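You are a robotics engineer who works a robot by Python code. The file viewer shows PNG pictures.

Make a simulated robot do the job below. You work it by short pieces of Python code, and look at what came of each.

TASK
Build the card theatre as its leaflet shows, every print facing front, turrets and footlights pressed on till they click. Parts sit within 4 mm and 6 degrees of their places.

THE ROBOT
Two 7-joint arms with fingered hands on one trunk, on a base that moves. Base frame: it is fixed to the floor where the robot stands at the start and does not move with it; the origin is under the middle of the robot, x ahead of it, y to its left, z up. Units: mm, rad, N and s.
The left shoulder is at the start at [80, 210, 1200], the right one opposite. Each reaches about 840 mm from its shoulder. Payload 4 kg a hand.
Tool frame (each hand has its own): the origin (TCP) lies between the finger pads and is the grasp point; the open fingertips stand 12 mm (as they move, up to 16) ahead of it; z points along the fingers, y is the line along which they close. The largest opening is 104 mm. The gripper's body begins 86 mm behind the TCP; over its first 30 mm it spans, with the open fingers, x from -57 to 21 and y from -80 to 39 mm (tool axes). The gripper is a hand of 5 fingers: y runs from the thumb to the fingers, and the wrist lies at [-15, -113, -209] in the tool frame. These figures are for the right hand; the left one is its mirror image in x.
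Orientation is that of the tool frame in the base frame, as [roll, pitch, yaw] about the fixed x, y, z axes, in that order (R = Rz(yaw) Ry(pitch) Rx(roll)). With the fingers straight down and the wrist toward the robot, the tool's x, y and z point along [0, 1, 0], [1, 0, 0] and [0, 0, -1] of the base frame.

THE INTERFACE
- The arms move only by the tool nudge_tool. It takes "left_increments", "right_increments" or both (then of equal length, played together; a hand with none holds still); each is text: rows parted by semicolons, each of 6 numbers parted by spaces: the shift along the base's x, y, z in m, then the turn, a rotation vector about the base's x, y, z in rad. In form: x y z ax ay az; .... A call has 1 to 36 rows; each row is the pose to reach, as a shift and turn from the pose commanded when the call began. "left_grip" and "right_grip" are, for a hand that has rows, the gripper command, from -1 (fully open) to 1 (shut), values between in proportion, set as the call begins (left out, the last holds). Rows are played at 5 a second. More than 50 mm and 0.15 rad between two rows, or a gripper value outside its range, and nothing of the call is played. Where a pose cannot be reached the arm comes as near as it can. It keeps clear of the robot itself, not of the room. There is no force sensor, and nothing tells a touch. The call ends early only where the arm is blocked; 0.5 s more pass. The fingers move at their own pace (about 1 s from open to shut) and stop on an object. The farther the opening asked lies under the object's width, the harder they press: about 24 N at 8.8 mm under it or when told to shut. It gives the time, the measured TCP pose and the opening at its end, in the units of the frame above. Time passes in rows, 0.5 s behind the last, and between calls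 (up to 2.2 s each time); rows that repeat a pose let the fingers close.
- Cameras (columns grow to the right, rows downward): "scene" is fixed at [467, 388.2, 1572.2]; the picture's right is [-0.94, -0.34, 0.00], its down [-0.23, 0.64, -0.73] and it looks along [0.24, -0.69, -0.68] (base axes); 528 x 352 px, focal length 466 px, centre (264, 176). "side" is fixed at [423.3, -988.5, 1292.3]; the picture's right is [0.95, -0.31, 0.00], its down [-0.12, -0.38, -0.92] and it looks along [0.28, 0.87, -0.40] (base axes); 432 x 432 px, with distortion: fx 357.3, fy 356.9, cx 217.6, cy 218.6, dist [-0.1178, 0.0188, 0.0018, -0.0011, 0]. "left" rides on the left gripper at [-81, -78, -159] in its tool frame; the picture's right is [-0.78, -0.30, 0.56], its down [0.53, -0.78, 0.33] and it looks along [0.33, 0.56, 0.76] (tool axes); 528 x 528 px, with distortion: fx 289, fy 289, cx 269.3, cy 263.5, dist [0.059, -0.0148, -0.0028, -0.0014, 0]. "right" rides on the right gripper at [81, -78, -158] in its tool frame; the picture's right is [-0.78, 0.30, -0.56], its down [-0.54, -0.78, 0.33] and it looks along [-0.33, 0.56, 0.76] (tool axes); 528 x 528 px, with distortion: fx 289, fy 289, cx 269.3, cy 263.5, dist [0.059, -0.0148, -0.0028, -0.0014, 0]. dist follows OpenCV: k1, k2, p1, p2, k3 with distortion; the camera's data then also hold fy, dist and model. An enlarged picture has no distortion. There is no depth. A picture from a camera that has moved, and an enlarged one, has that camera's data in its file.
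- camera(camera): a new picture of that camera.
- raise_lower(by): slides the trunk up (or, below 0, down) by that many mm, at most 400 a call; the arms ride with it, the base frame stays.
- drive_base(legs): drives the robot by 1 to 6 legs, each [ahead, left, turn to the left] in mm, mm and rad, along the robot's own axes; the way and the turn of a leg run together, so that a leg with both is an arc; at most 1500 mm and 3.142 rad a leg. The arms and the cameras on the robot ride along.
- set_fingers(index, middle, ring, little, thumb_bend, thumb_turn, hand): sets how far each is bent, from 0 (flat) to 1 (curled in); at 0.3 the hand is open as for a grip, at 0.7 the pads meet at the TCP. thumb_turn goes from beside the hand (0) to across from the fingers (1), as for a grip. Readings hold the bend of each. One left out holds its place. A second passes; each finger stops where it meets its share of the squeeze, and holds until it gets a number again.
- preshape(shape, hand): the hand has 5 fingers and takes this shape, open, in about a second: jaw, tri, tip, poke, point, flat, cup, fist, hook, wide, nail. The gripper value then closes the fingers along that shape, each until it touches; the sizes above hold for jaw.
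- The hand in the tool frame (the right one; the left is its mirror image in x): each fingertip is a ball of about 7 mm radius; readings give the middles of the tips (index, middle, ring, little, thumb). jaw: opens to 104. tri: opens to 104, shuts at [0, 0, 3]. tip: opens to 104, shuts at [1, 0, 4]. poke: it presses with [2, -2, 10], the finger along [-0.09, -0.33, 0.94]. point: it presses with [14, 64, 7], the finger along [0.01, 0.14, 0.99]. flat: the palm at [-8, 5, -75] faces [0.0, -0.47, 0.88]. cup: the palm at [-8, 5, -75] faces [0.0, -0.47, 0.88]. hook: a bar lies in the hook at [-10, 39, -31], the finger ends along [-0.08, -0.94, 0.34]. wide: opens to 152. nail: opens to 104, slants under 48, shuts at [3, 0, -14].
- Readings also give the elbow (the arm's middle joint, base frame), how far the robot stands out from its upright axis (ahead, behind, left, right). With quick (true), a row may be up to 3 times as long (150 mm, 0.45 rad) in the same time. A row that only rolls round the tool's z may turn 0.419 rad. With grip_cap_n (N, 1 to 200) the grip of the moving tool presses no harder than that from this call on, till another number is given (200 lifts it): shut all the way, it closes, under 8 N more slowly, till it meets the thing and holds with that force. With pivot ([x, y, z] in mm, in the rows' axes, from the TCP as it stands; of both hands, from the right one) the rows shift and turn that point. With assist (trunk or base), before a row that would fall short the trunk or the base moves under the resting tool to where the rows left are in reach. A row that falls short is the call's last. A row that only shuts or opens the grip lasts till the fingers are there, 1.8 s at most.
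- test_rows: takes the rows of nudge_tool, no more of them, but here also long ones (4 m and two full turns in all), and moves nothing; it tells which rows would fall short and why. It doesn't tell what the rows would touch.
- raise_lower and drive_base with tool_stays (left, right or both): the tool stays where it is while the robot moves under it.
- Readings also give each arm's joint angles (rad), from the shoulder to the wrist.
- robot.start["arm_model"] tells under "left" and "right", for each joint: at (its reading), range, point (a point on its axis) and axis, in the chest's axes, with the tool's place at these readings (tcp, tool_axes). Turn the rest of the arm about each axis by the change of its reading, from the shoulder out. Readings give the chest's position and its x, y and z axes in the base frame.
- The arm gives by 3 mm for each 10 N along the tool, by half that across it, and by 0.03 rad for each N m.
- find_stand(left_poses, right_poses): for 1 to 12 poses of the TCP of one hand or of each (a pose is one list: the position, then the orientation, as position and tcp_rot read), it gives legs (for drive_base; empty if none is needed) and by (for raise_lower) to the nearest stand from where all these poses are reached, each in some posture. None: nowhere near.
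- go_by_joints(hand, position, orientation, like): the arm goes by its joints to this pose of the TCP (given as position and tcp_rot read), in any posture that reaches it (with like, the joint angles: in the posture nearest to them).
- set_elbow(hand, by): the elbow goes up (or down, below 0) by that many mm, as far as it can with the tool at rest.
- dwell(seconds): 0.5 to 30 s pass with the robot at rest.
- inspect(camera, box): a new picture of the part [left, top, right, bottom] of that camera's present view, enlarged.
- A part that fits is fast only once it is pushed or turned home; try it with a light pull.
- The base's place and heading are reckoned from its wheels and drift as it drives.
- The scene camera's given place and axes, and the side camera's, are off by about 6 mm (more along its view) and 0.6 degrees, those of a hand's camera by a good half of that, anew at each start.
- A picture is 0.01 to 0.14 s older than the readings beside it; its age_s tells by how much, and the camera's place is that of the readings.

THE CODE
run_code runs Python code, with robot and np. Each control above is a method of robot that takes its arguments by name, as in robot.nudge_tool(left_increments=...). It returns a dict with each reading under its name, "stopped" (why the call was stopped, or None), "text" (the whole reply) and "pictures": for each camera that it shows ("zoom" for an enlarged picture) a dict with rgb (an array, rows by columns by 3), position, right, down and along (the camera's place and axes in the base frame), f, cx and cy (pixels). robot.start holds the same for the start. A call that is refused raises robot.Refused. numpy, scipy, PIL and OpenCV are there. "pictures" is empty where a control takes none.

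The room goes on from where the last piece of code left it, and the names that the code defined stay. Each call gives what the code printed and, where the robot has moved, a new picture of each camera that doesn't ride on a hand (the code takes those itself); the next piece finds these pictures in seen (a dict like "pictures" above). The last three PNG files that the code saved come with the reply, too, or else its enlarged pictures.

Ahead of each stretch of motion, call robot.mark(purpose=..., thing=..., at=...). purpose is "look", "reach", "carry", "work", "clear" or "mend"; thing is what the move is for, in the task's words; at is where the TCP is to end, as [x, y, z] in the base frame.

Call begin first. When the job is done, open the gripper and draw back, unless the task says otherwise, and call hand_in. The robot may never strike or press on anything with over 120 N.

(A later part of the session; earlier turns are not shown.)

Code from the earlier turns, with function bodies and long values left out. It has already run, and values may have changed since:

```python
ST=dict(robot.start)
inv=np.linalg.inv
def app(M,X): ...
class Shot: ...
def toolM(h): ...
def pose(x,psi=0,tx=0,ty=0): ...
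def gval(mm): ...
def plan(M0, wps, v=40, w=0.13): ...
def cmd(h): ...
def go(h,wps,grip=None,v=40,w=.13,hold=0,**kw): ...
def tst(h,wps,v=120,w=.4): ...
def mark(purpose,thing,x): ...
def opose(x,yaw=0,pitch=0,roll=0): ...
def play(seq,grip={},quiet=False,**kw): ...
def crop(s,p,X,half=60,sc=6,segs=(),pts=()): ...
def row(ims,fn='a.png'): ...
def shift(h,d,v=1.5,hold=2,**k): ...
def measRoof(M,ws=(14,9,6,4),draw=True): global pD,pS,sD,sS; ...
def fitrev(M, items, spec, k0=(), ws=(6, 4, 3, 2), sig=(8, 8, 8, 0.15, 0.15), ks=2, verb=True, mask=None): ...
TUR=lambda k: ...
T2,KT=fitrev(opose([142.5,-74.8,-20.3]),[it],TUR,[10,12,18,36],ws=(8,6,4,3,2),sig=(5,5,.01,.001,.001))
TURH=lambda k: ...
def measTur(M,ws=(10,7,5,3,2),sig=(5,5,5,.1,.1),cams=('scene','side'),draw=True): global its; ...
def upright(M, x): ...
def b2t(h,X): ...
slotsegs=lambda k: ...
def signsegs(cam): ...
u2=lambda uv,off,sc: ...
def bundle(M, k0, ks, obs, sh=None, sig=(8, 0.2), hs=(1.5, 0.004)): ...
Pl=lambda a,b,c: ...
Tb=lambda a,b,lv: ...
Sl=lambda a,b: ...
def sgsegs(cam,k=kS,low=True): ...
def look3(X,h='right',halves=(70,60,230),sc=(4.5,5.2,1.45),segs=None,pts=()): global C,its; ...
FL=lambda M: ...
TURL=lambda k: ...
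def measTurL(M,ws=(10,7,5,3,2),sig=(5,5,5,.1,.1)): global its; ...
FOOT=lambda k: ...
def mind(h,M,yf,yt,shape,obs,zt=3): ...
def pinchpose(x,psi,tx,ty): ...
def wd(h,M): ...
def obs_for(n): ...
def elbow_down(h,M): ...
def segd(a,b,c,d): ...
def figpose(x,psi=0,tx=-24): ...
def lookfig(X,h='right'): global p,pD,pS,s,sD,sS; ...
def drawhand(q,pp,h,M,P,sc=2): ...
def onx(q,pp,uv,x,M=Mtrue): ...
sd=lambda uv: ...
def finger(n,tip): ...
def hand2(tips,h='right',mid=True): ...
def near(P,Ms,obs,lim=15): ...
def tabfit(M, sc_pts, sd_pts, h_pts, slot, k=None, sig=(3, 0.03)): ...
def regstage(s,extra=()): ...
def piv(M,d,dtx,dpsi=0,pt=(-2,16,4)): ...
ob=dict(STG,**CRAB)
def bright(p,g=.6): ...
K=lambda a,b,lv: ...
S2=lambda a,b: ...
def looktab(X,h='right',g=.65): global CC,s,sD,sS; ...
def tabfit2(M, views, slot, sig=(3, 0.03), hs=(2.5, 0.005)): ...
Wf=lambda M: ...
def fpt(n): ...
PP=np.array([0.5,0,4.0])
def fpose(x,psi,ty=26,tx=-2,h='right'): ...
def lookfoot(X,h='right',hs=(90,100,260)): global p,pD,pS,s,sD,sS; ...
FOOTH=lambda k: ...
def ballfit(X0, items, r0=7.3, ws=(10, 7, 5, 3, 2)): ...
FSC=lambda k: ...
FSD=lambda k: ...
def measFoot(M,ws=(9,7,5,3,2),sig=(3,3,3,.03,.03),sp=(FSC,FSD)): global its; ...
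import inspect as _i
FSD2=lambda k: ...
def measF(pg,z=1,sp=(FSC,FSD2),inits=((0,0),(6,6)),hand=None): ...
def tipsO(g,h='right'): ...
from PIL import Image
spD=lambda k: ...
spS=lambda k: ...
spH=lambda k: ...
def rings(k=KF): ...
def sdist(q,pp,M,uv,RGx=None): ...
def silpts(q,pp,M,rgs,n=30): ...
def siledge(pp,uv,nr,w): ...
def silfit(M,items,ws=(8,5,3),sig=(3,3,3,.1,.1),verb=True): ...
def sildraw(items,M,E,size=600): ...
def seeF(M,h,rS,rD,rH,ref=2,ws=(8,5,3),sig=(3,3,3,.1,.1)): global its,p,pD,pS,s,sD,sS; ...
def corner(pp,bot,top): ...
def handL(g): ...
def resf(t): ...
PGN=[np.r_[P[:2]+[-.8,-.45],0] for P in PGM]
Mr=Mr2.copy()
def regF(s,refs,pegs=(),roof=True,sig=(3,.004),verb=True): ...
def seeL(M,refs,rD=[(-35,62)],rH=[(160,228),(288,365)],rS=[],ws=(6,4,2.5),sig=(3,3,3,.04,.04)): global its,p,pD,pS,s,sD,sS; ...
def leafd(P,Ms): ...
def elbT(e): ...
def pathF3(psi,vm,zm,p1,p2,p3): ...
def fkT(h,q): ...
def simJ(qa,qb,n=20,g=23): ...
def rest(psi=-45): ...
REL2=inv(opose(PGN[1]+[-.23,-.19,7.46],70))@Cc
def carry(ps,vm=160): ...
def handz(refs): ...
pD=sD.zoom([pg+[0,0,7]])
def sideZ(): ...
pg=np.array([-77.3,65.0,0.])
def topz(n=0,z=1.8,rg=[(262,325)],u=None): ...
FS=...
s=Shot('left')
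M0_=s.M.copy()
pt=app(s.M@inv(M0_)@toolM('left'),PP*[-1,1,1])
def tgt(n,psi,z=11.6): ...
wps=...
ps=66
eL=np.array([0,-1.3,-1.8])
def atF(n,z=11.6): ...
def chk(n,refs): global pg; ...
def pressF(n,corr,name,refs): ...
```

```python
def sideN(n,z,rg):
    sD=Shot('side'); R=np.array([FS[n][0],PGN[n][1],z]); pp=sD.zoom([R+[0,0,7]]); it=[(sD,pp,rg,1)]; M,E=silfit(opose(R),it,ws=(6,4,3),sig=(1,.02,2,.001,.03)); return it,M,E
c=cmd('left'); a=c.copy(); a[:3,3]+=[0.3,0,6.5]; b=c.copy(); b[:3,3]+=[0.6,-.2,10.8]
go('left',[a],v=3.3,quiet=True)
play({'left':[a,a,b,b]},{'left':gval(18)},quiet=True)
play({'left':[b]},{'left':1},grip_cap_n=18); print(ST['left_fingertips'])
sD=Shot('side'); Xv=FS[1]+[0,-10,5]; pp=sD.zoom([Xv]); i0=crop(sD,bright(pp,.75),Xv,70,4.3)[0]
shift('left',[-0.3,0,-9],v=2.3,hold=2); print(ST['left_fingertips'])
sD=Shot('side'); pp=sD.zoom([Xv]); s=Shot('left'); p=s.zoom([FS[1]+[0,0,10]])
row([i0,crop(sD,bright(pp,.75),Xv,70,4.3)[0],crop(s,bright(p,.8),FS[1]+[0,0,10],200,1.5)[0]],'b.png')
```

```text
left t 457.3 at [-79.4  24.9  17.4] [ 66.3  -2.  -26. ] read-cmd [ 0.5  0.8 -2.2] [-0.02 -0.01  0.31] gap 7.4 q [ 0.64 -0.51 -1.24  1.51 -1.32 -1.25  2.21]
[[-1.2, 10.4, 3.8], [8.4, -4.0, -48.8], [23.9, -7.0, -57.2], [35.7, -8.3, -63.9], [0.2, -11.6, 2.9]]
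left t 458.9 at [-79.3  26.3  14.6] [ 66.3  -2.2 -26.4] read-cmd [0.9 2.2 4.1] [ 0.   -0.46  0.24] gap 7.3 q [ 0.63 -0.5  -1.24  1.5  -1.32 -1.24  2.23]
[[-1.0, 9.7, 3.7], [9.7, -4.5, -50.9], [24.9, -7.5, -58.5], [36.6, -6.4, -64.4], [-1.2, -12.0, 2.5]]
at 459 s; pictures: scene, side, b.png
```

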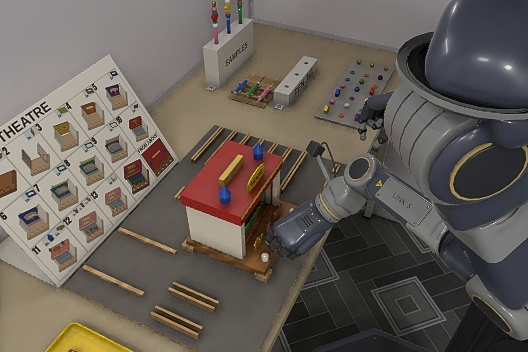

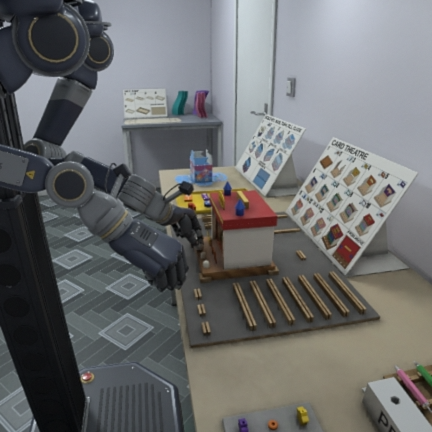

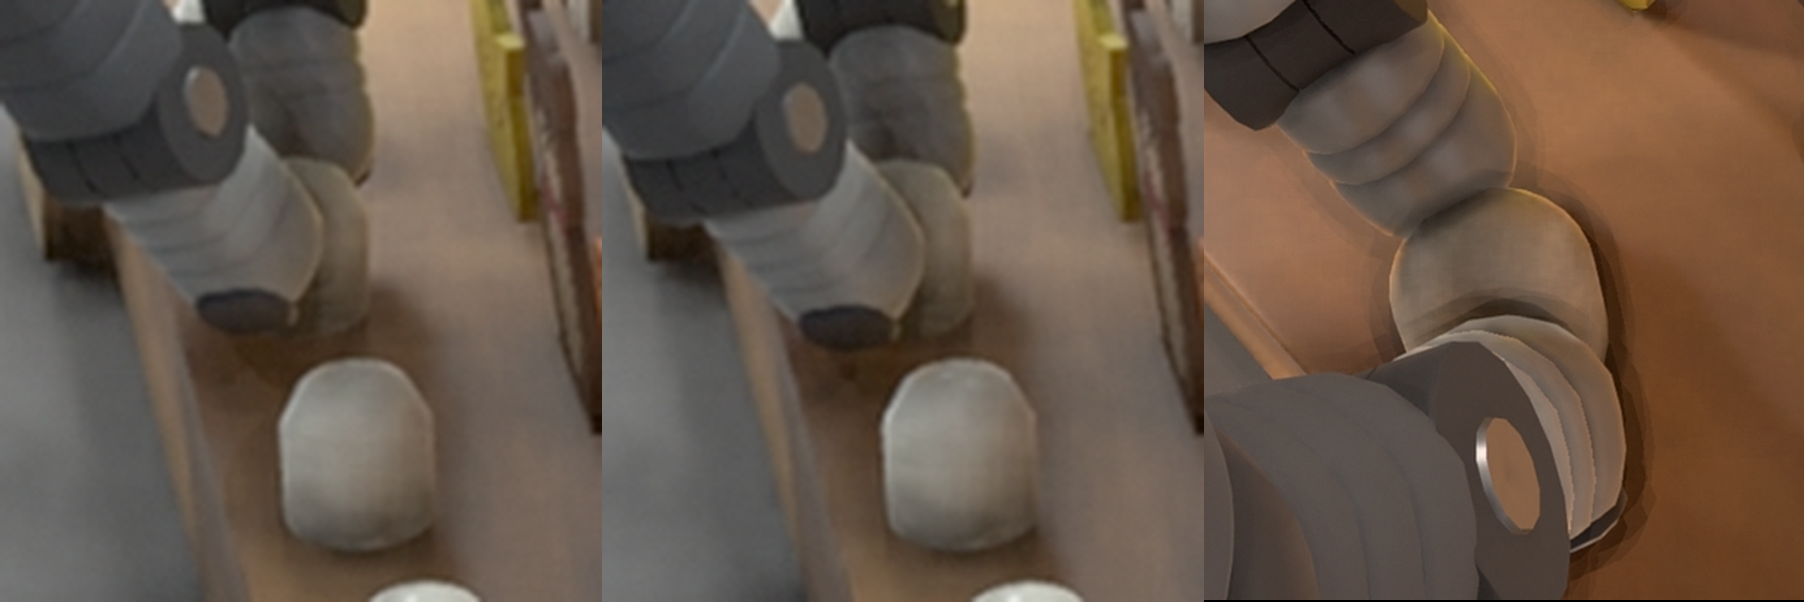

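```python
def leave(name,nxt=None):
    c=cmd('left'); a=c.copy(); a[:3,3]+=[0.2,0,7.5]; w1=a.copy(); w1[:3,3]+=[-2,0,16]
    mark('clear',name,w1[:3,3]); go('left',[a],v=3.8,quiet=True)
    play({'left':[a]*2+plan(a,[w1],8)},{'left':gval(20)},quiet=True)
leave('third footlight')
sD,out=sideZ()
eL=np.array([0.3,-1.3,-2.1])
mark('reach','first footlight (press fully home)',atF(2,13.3)[:3,3])
go('left',[atF(2,28),(atF(2,13.3),7)],v=30,hold=1)
def chk2(n):
    global s,p,sD,pD
    s=Shot('left'); p=s.zoom([FS[n]+[0,0,7]]); it=[(s,p,[(130,390)],1.5)]
    M,E=silfit(opose(FS[n]),it,ws=(25,12,6,3),sig=(5,5,.05,.001,.001),verb=False)
    sD=Shot('side'); pD=sD.zoom([FS[n]+[0,0,7]]); it.insert(0,(sD,pD,[(-90,-30)],1)); MD,ED=silfit(opose(FS[n]),it[:1],ws=(6,4,3),sig=(1,.02,1,.001,.001))
    s.M[:3,3]+=MD[:3,3]-M[:3,3]; sildraw(it,MD,ED+E); print('pinch rel (hand camera)',(app(toolM('left'),PP*[-1,1,1])-M[:3,3]).round(2))
chk2(2)
```

```text
sil pos [-75.25  65.49   0.63] tilt [-0. -0.] sd [0.13 0.02 0.12] [0.1 0.1] rms [1.3] [39]
sil pos [-76.97  21.25   0.63] tilt [-0. -0.] sd [0.09 0.02 0.14] [0.1 0.1] rms [1.11] [38]
sil pos [-76.97 -22.43   1.15] tilt [-0.  0.] sd [0.06 0.02 0.07] [0.1 0.1] rms [0.18] [41]
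sil pos [-77.25 -66.26   1.24] tilt [-0.  0.] sd [0.06 0.02 0.07] [0.1 0.1] rms [0.22] [41]
left t 464.1 at [-80.2 -18.7  17.7] [ 66.3  -2.  -26. ] read-cmd [ 0.3  0.8 -1.1] [ 0.03 -0.03  0.28] gap 19.6 q [ 0.82 -0.46 -1.56  1.38 -1.28 -1.38  2.29]
sil pos [-77.46 -22.     1.21] tilt [0. 0.] sd [0.19 0.02 0.15] [0.1 0.1] rms [0.5] [15]
pinch rel (hand camera) [-3.07  0.23 13.5 ]
at 464 s; pictures: scene, side, a.png
```

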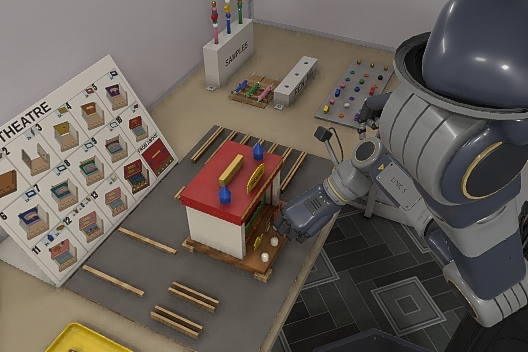

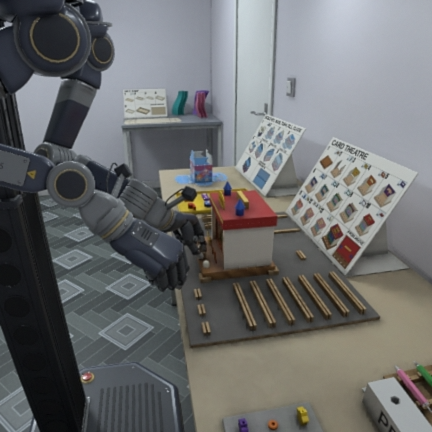

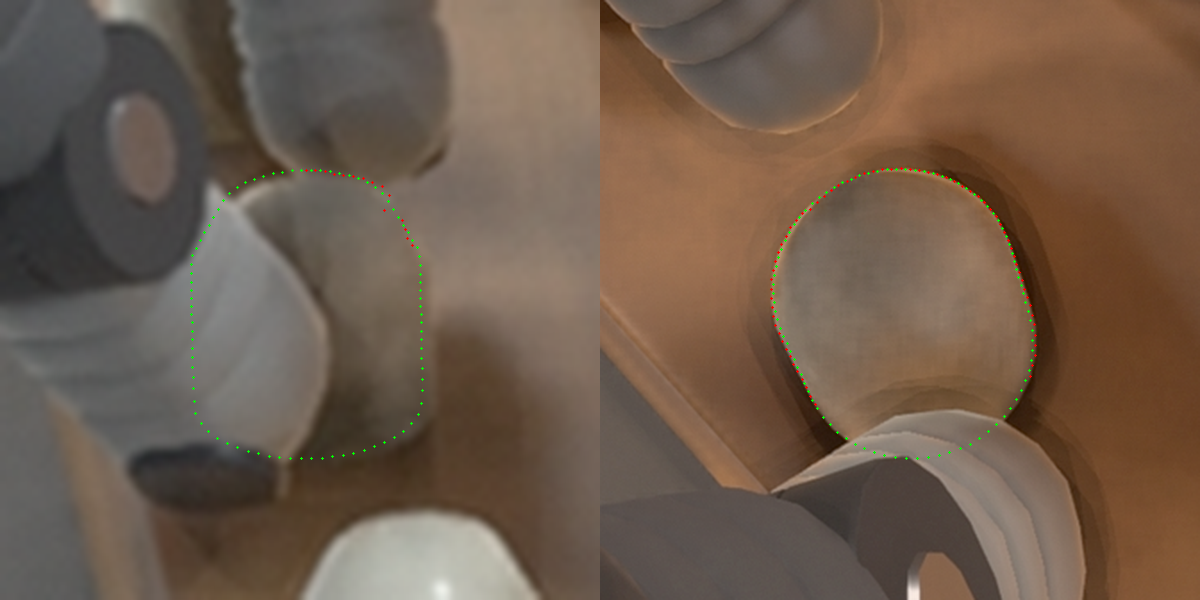

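```python
def pressT(n,corr,name):
    a=cmd('left'); a[:3,3]+=corr
    mark('work',name+' (press fully home)',a[:3,3]+[0,0,-9.5])
    play({'left':[a]},{'left':1},grip_cap_n=18,quiet=True); print(ST['left_fingertips'])
    sD=Shot('side'); Xv=FS[n]+[0,-10,5]; pp=sD.zoom([Xv]); i0=crop(sD,bright(pp,.75),Xv,70,4.3)[0]
    shift('left',[-0.2,0,-9.5],v=2.4,hold=2); print(ST['left_fingertips'])
    sD=Shot('side'); pp=sD.zoom([Xv]); s=Shot('left'); p=s.zoom([FS[n]+[0,0,10]])
    row([i0,crop(sD,bright(pp,.75),Xv,70,4.3)[0],crop(s,bright(p,.8),FS[n]+[0,0,10],200,1.5)[0]],'b.png')
pressT(2,[1.3,-.6,.4],'first footlight')
```

```text
[[-1.1, 10.9, 4.9], [8.6, -3.8, -47.1], [25.9, -6.4, -55.8], [35.7, -8.5, -62.1], [-0.1, -13.7, 3.6]]
left t 466.4 at [-78.6 -20.9  17.2] [ 66.3  -2.2 -26.8] read-cmd [ 0.9 -0.8  7.5] [-0.12 -0.84  0.27] gap 7.2 q [ 0.83 -0.46 -1.57  1.36 -1.29 -1.37  2.31]
[[-1.6, 9.7, 3.2], [8.4, -2.9, -58.2], [25.1, -4.9, -64.9], [37.8, -5.0, -70.3], [-0.3, -9.4, 3.6]]
at 466 s; pictures: scene, side, b.png
```

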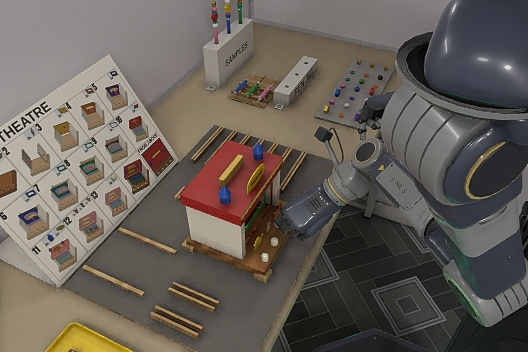

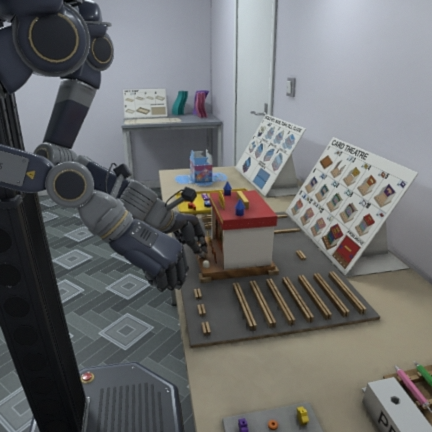

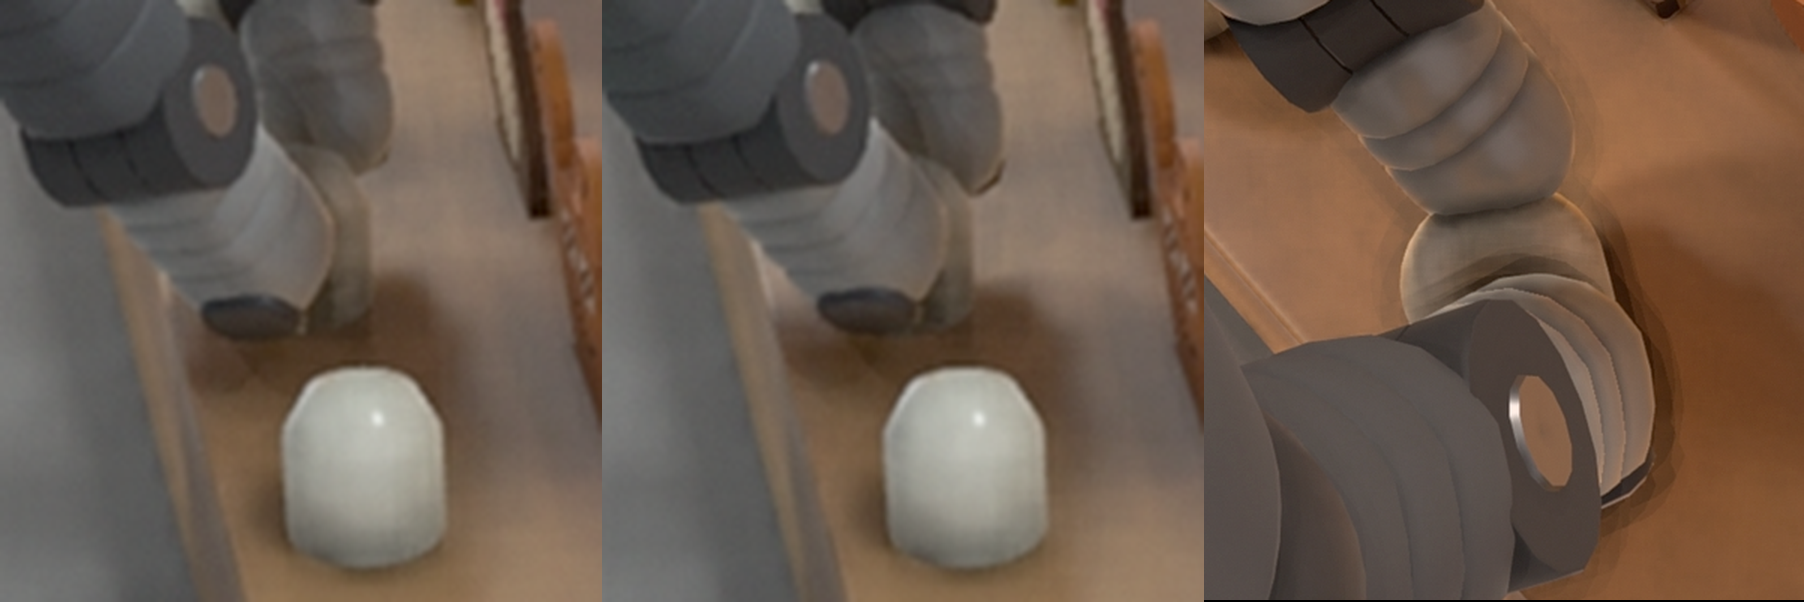

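```python
def leave(name,up=8.5):
    c=cmd('left'); a=c.copy(); a[:3,3]+=[0.2,0,up]; w1=a.copy(); w1[:3,3]+=[-2,0,15]
    mark('clear',name,w1[:3,3]); go('left',[a],v=4.3,quiet=True)
    play({'left':[a]*2+plan(a,[w1],8)},{'left':gval(20)},quiet=True)
leave('first footlight')
sD=Shot('side'); pp=sD.zoom([FS[2]+[0,0,7]]); silfit(opose([-77,PGN[2][1],.8]),[(sD,pp,[(-20,160)],1)],ws=(6,4,3),sig=(2,.02,2,.001,.001))
eL=np.array([-0.7,-0.8,-2.3]); wps=[atF(3,28),(atF(3,13.3),7)]
if tst('left',wps,v=30,w=.13):
    mark('reach','second footlight (press fully home)',atF(3,13.3)[:3,3])
    go('left',wps,v=30,hold=1); chk2(3)
```

```text
sil pos [-76.76 -22.43   0.81] tilt [-0.  0.] sd [0.07 0.02 0.08] [0.1 0.1] rms [0.8] [46]
5 every row is in reach
left t 471.0 at [-80.3 -62.2  18. ] [ 66.3  -2.  -26. ] read-cmd [-0.5  1.6 -1. ] [-0.02 -0.01  0.31] gap 20.3 q [ 1.06 -0.5  -1.84  1.22 -1.3  -1.44  2.36]
sil pos [-77.21 -65.8    1.06] tilt [0. 0.] sd [0.14 0.02 0.14] [0.1 0.1] rms [0.11] [16]
pinch rel (hand camera) [-1.94  1.   13.71]
at 471 s; pictures: scene, side, a.png
```

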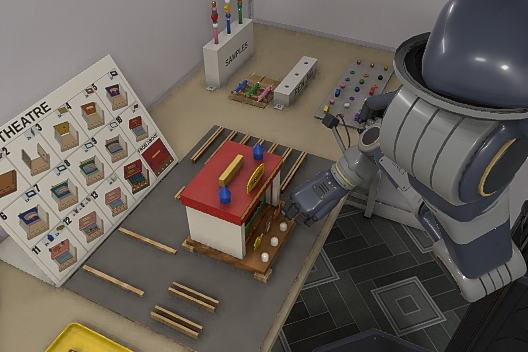

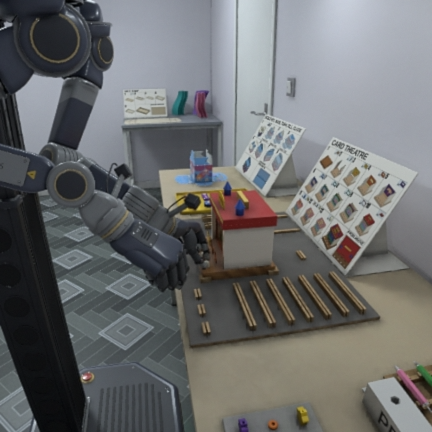

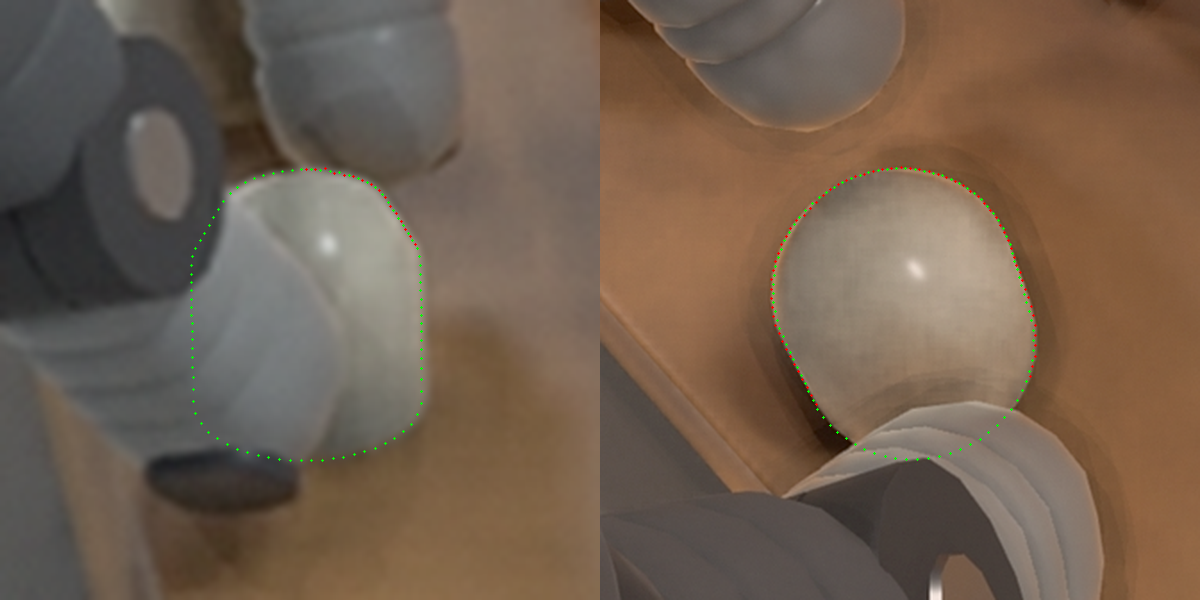

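```python
pressT(3,[-0.1,-.5,.2],'second footlight')
```

```text
[[-2.7, 8.3, 3.7], [9.3, -4.0, -52.7], [25.5, -7.0, -60.8], [35.9, -7.4, -67.1], [0.6, -10.8, 2.1]]
left t 474.1 at [-78.2 -63.1  16.9] [ 66.4  -2.3 -26.8] read-cmd [1.9 1.1 7.2] [-0.07 -0.86  0.41] gap 6.0 q [ 1.06 -0.5  -1.84  1.21 -1.31 -1.43  2.38]
[[-1.2, 7.8, 3.9], [9.1, -2.2, -59.2], [24.9, -5.8, -67.1], [36.8, -5.3, -70.1], [0.3, -11.1, 2.3]]
at 474 s; pictures: scene, side, b.png
```

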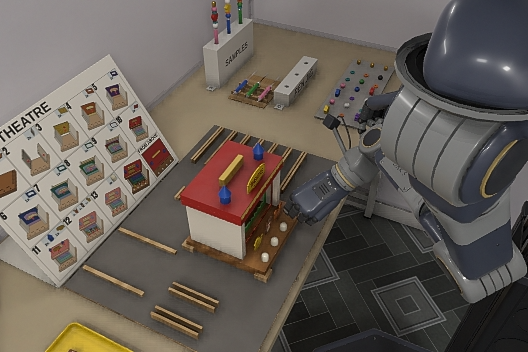

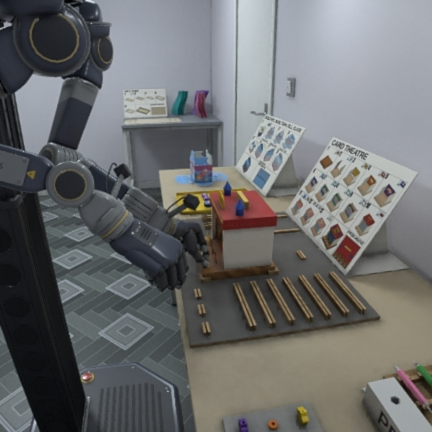

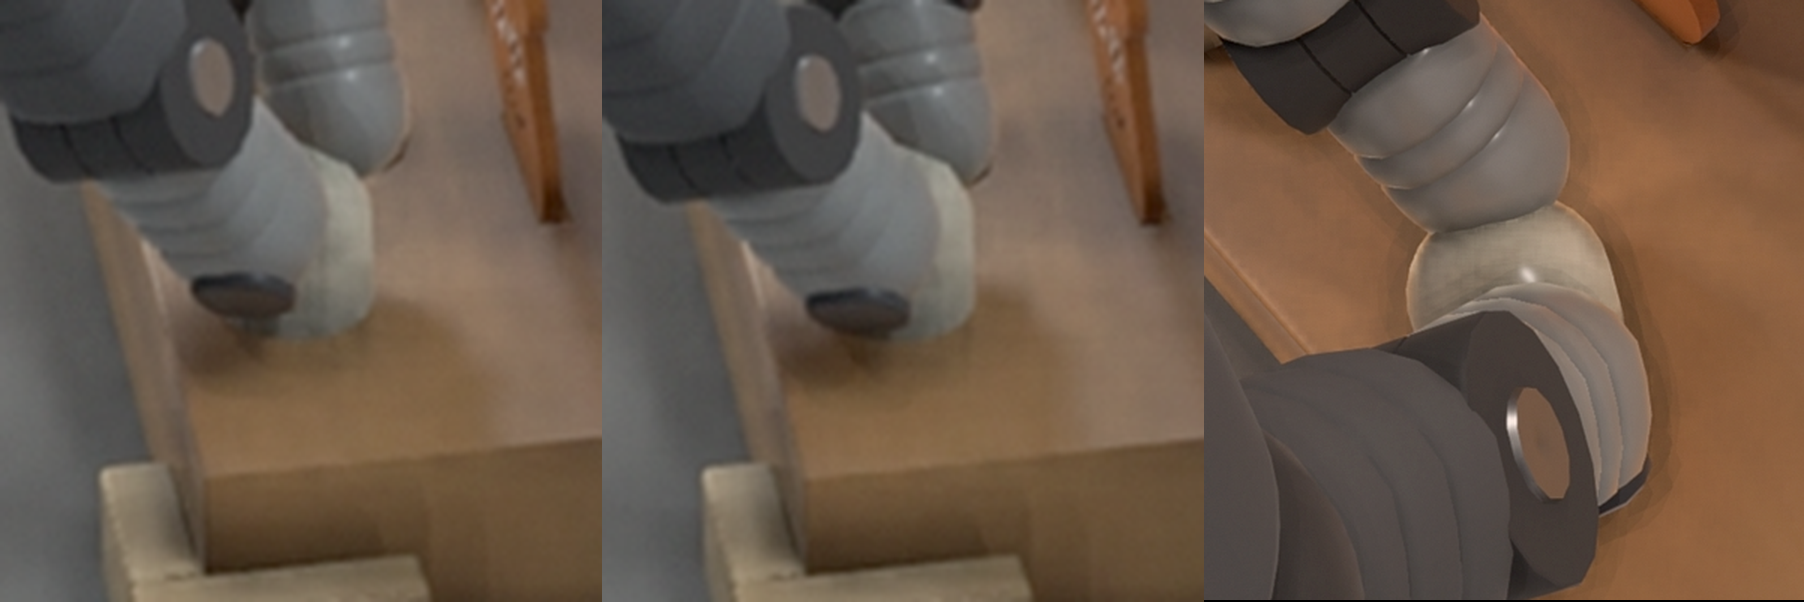

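```python
leave('second footlight')
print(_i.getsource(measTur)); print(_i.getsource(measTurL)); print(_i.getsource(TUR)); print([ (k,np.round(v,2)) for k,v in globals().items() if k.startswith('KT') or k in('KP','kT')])
Mr=measRoof(Mr,ws=(6,4,3),draw=False)
sS,sD=Shot('scene'),Shot('side'); ims=[]
for X in ((3,-66.5,140),(2.5,68.6,140)):
    for q in (sS,sD):
        pp=q.zoom([X]); ims.append(crop(q,bright(pp,.8),X,80,3)[0])
row(ims)
```

```text
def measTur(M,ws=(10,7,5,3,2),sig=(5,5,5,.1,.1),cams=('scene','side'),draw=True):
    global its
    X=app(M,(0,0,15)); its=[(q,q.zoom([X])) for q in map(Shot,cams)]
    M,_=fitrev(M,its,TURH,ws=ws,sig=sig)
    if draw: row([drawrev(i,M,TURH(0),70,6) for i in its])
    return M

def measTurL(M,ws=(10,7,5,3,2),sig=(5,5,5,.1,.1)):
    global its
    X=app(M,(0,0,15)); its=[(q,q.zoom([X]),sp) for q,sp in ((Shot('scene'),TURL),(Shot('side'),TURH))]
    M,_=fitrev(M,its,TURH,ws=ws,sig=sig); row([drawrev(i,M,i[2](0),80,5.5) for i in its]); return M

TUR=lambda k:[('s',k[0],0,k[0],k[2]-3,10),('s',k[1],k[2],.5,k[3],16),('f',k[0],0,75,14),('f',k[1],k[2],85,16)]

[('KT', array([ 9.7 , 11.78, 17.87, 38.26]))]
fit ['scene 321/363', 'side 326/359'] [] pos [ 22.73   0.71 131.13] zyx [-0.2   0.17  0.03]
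at 477 s; pictures: scene, side, a.png
```

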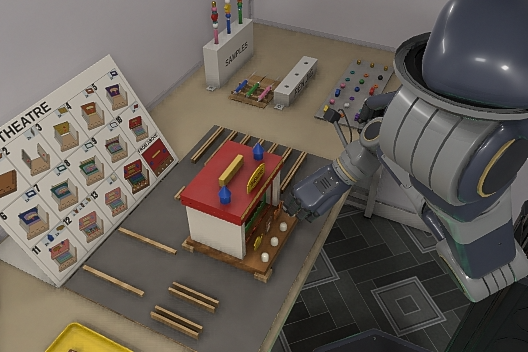

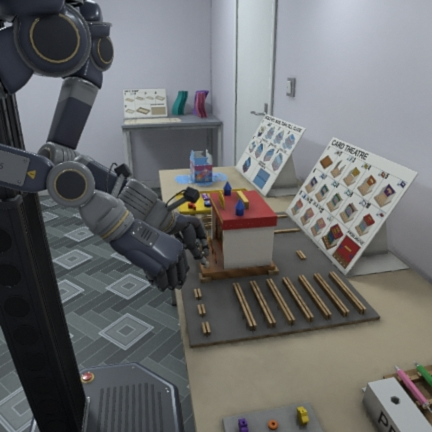

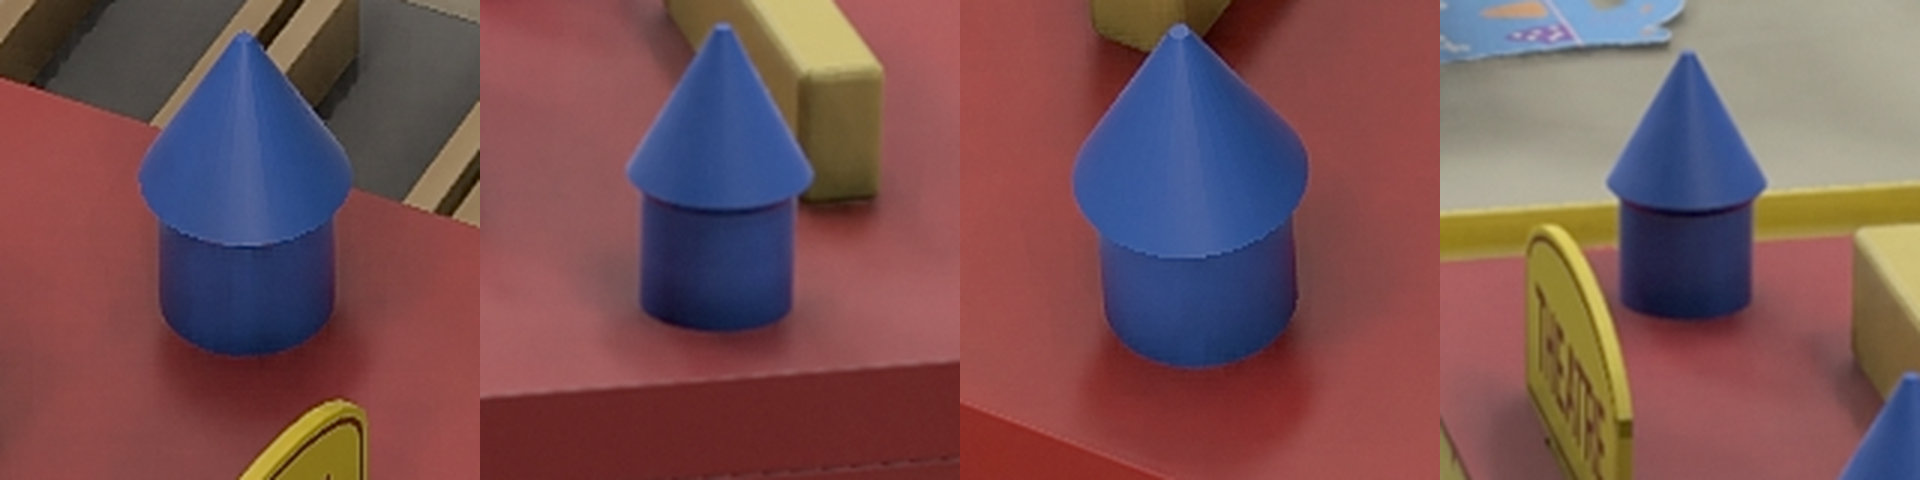

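```python
for X in ((2.7,-66.5,131.2),(2.9,68.3,131.2)):
    sS,sD=Shot('scene'),Shot('side'); its=[(q,q.zoom([np.array(X)+[0,0,15]])) for q in (sS,sD)]
    M,_=fitrev(opose(X),its,lambda k:TUR(KT),ws=(5,3,2),sig=(3,3,3,.1,.1)); print('   in roof frame',app(inv(Mr),M[:3,3]).round(2))
def bothF(n,rS=[(0,356)],rD=[(0,356)],tilt=.001):
    X=FS[n]+[0,0,7]; it=[(sS,sS.zoom([X]),rS,1),(sD,sD.zoom([X]),rD,1)]; M,E=silfit(opose(FS[n]-[0,0,.4]),it,ws=(5,3,2.5),sig=(2,2,2,tilt,tilt)); return it,M,E
for n in range(3): it,M,E=bothF(n,rD=[(-20,200)])
```

```text
rev ['scene 70/82', 'side 70/82'] pos [  2.68 -66.67 131.5 ] axis deg [ 0.2 -0.4] k [] sd [0.06 0.11 0.05]
   in roof frame [-19.81 -67.46   0.35]
rev ['scene 59/80', 'side 82/82'] pos [  3.12  68.72 131.46] axis deg [-0.2 -0.8] k [] sd [0.06 0.1  0.05]
   in roof frame [-19.86  67.94   0.24]
sil pos [-75.71  64.96  -1.23] tilt [ 0. -0.] sd [0.04 0.08 0.11] [0.1 0.1] rms [0.2, 1.21] [90, 42]
sil pos [-76.43  22.45   0.57] tilt [-0. -0.] sd [0.03 0.06 0.07] [0.1 0.1] rms [0.14, 1.03] [90, 52]
sil pos [-76.63 -21.25   0.64] tilt [0. 0.] sd [0.04 0.08 0.1 ] [0.1 0.1] rms [0.17, 1.21] [90, 47]
at 477 s; pictures: 2020_zoom.png, 2021_zoom.png, 2022_zoom.png
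```

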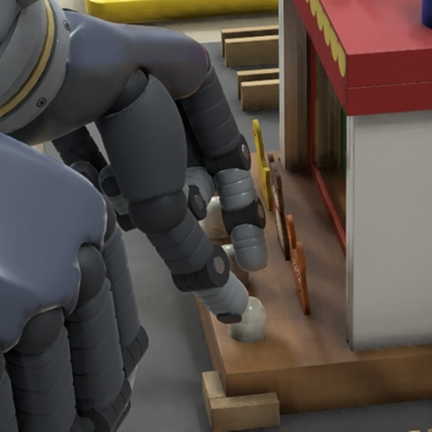

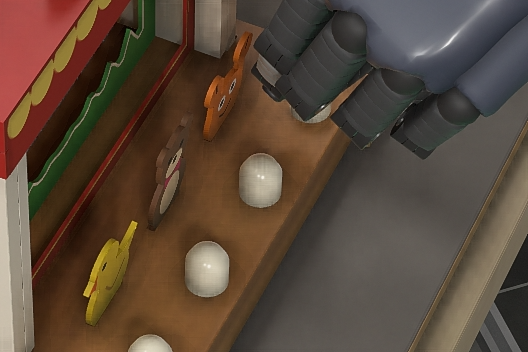

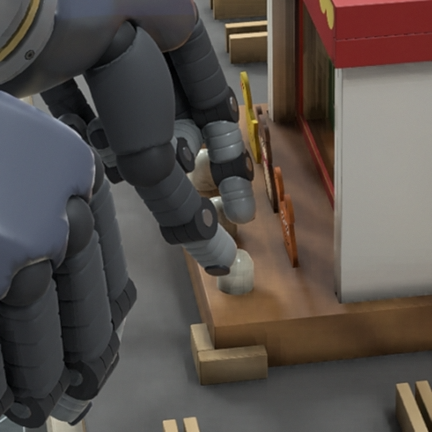

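```python
c0=cmd('left'); w1=c0.copy(); w1[:3,3]+=[-28,2,22]
for fin in (pose([-200,110,80],25,0,-15),pose([-195,140,80],15,0,-12),pose([-200,170,90],10,0,-10)):
    wpsL=[(w1,18),pose([-160,10,75],52,-2,-24),fin]
    Ms=plan(c0,wpsL,40,.13); print(near(handL(21),Ms[:3],ob,20),near(handL(104),Ms[2:],ob,40)); tst('left',wpsL,v=40,w=.13)
cR=cmd('right'); finR=pose([-205,-265,115],-25,0,15); tst('right',[finR],v=40,w=.13)
print(near(hand2(tipsO(104),'right',mid=False),[cR,finR],ob,60))
```

```text
{('fingers', 'clawL'): (18.2, 0), ('fingers', 'clawR'): (18.5, 0), ('fingers', 'peg3'): (15.2, 0), ('thumb', 'peg3'): (15.7, 0)} {('fingers', 'clawL'): (39.9, 0), ('fingers', 'peg1'): (37.8, 0), ('fingers', 'peg2'): (36.0, 0), ('fingers', 'bear'): (30.3, 0)}
10 left hand would fall short: row 9, 10 (row 9: joint 3, 6, 7 at its end (1 is at the shoulder); short by 21.0 mm and 0.087 rad; another posture of the arm reaches the last pose; with assist the robot looks for a place from which the rows are in reach)
{('fingers', 'clawL'): (18.5, 0), ('fingers', 'clawR'): (18.9, 0), ('fingers', 'peg3'): (15.5, 0), ('thumb', 'peg3'): (16.0, 0)} {('fingers', 'peg1'): (37.9, 0), ('fingers', 'peg2'): (38.4, 0), ('fingers', 'bear'): (32.7, 0)}
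11 left hand would fall short: row 9, 10, 11 (row 9: joint 3, 6, 7 at its end (1 is at the shoulder); short by 26.0 mm and 0.122 rad; another posture of the arm reaches the last pose; with assist the robot looks for a place from which the rows are in reach)
{('fingers', 'clawL'): (18.4, 0), ('fingers', 'clawR'): (18.7, 0), ('fingers', 'peg3'): (15.4, 0), ('thumb', 'peg3'): (15.9, 0)} {('fingers', 'peg1'): (37.8, 0), ('fingers', 'peg2'): (37.3, 0), ('fingers', 'bear'): (31.7, 0)}
12 left hand would fall short: row 9, 10, 11, 12 (row 9: joint 3, 6, 7 at its end (1 is at the shoulder); short by 25.0 mm and 0.105 rad; another posture of the arm reaches the last pose; with assist the robot looks for a place from which the rows are in reach)
1 every row is in reach
{}
at 477 s; pictures: scene, side
```

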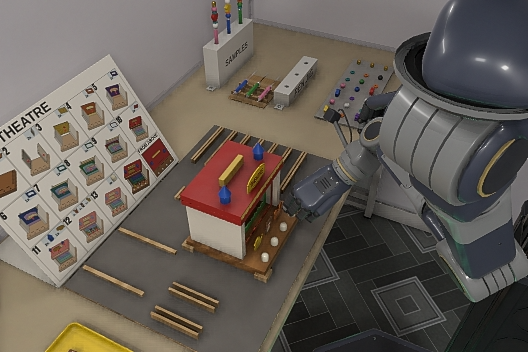

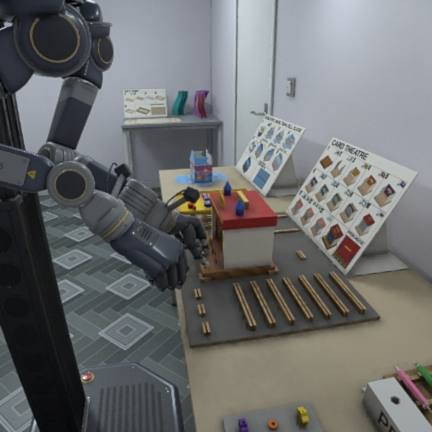

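```python
cands={
'a':[(w1,18),pose([-125,40,65],62,-2,-26),pose([-150,140,80],50,-2,-26),pose([-175,200,90],40,-2,-22)],
'b':[(w1,18),pose([-125,40,65],62,-2,-26),pose([-140,140,80],40,-2,-26),pose([-170,220,90],25,-2,-20)],
'c':[(w1,18),pose([-130,30,65],66,-2,-26),pose([-185,130,85],60,-2,-26)],
'd':[(w1,18),pose([-125,40,65],60,-2,-26),pose([-170,130,80],35,-2,-26)],
}
for k,w in cands.items(): print(k,end=' '); tst('left',w,v=40,w=.13)
```

```text
a 10 left hand would fall short: row 7, 8, 9, 10 (row 7: joint 3, 6, 7 at its end (1 is at the shoulder); short by 4.0 mm and 0.0 rad; another posture of the arm reaches the last pose; with assist the robot looks for a place from which the rows are in reach)
b 11 left hand would fall short: row 8, 9, 10, 11 (row 8: joint 3, 7 at its end (1 is at the shoulder); short by 34.0 mm and 0.122 rad; another posture of the arm reaches the last pose; with assist the robot looks for a place from which the rows are in reach)
c 9 every row is in reach
d 9 left hand would fall short: row 7, 8, 9 (row 7: joint 3, 6, 7 at its end (1 is at the shoulder); short by 4.0 mm and 0.017 rad; another posture of the arm reaches the last pose; with assist the robot looks for a place from which the rows are in reach)
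at 477 s; pictures: scene, side
```

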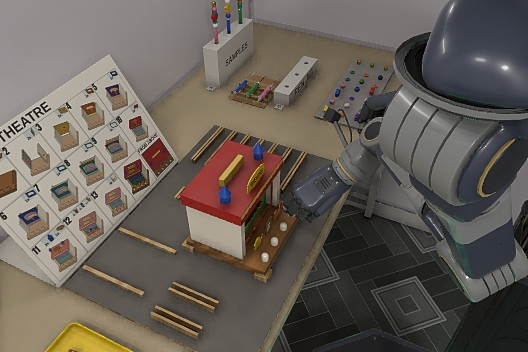

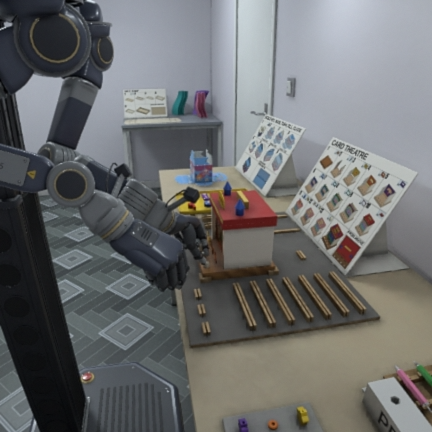

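```python
wA=[(w1,18),pose([-140,0,68],66,-2,-26)]; wB=[pose([-195,60,85],62,-2,-26)]
print(near(handL(104),plan(wA[-1],wB,20,.13)+[wA[-1]],ob,40))
if tst('left',wA+wB,v=40,w=.13):
    mark('clear','card theatre (hands clear)',wB[-1][:3,3])
    go('left',wA,v=40,quiet=True)
    play({'left':plan(cmd('left'),wB,20,.13)+[wB[-1]],'right':plan(cmd('right'),[finR],10,.13)},{'left':-1,'right':-1})
    sS,sD=Shot('scene'),Shot('side')
    for n in range(4): it,M,E=bothF(n,tilt=.05)
    Image.fromarray(robot.camera(camera='left')['pictures']['left']['rgb']).resize((1056,1056)).save('h.png')
    Image.fromarray(robot.camera(camera='right')['pictures']['right']['rgb']).resize((1056,1056)).save('h2.png')
    box=[(-90,-95,-20),(-90,95,-20),(90,95,-20),(90,-95,-20),(-42,92,131),(87,-90,131),(3,68,172),(3,-66,172)]
    a=sS.zoom(box); b=sD.zoom(box); row([Image.fromarray(a['rgb']).resize((1056,704),Image.LANCZOS),Image.fromarray(b['rgb']).resize((704,704),Image.LANCZOS)])
```

```text
{}
7 every row is in reach
left t 480.8 at [-194.4   60.5   84.1] [ 62.6  -2.1 -26.3] read-cmd [ 0.6  0.5 -0.9] [-0.02 -0.33  0.6 ] gap 102.4 q [-0.2  -0.58 -0.94  1.89 -1.26 -1.6   2.32]
right t 480.8 at [-207.3 -265.4  116.1] [-24.9   0.   15. ] read-cmd [-2.3 -0.4  1.1] [-0.02  0.06  0.05] gap 98.0 q [ 0.09 -1.16  0.41  2.33  0.74 -0.59 -0.09]
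sil pos [-76.17  66.07   0.28] tilt [-0.8 -0.6] sd [0.05 0.1  0.05] [0.7 0.4] rms [0.27, 0.75] [90, 90]
sil pos [-76.33  22.27   0.31] tilt [-0.9  0.1] sd [0.05 0.1  0.04] [0.7 0.4] rms [0.25, 0.64] [90, 90]
sil pos [-76.48 -21.57   0.22] tilt [-1.  0.] sd [0.05 0.11 0.04] [0.8 0.4] rms [0.27, 0.46] [90, 90]
sil pos [-76.97 -65.33   0.31] tilt [0.4 0.5] sd [0.04 0.1  0.04] [0.8 0.4] rms [0.5, 0.31] [90, 90]
at 487 s; pictures: scene, side, h.png, h2.png, a.png
```

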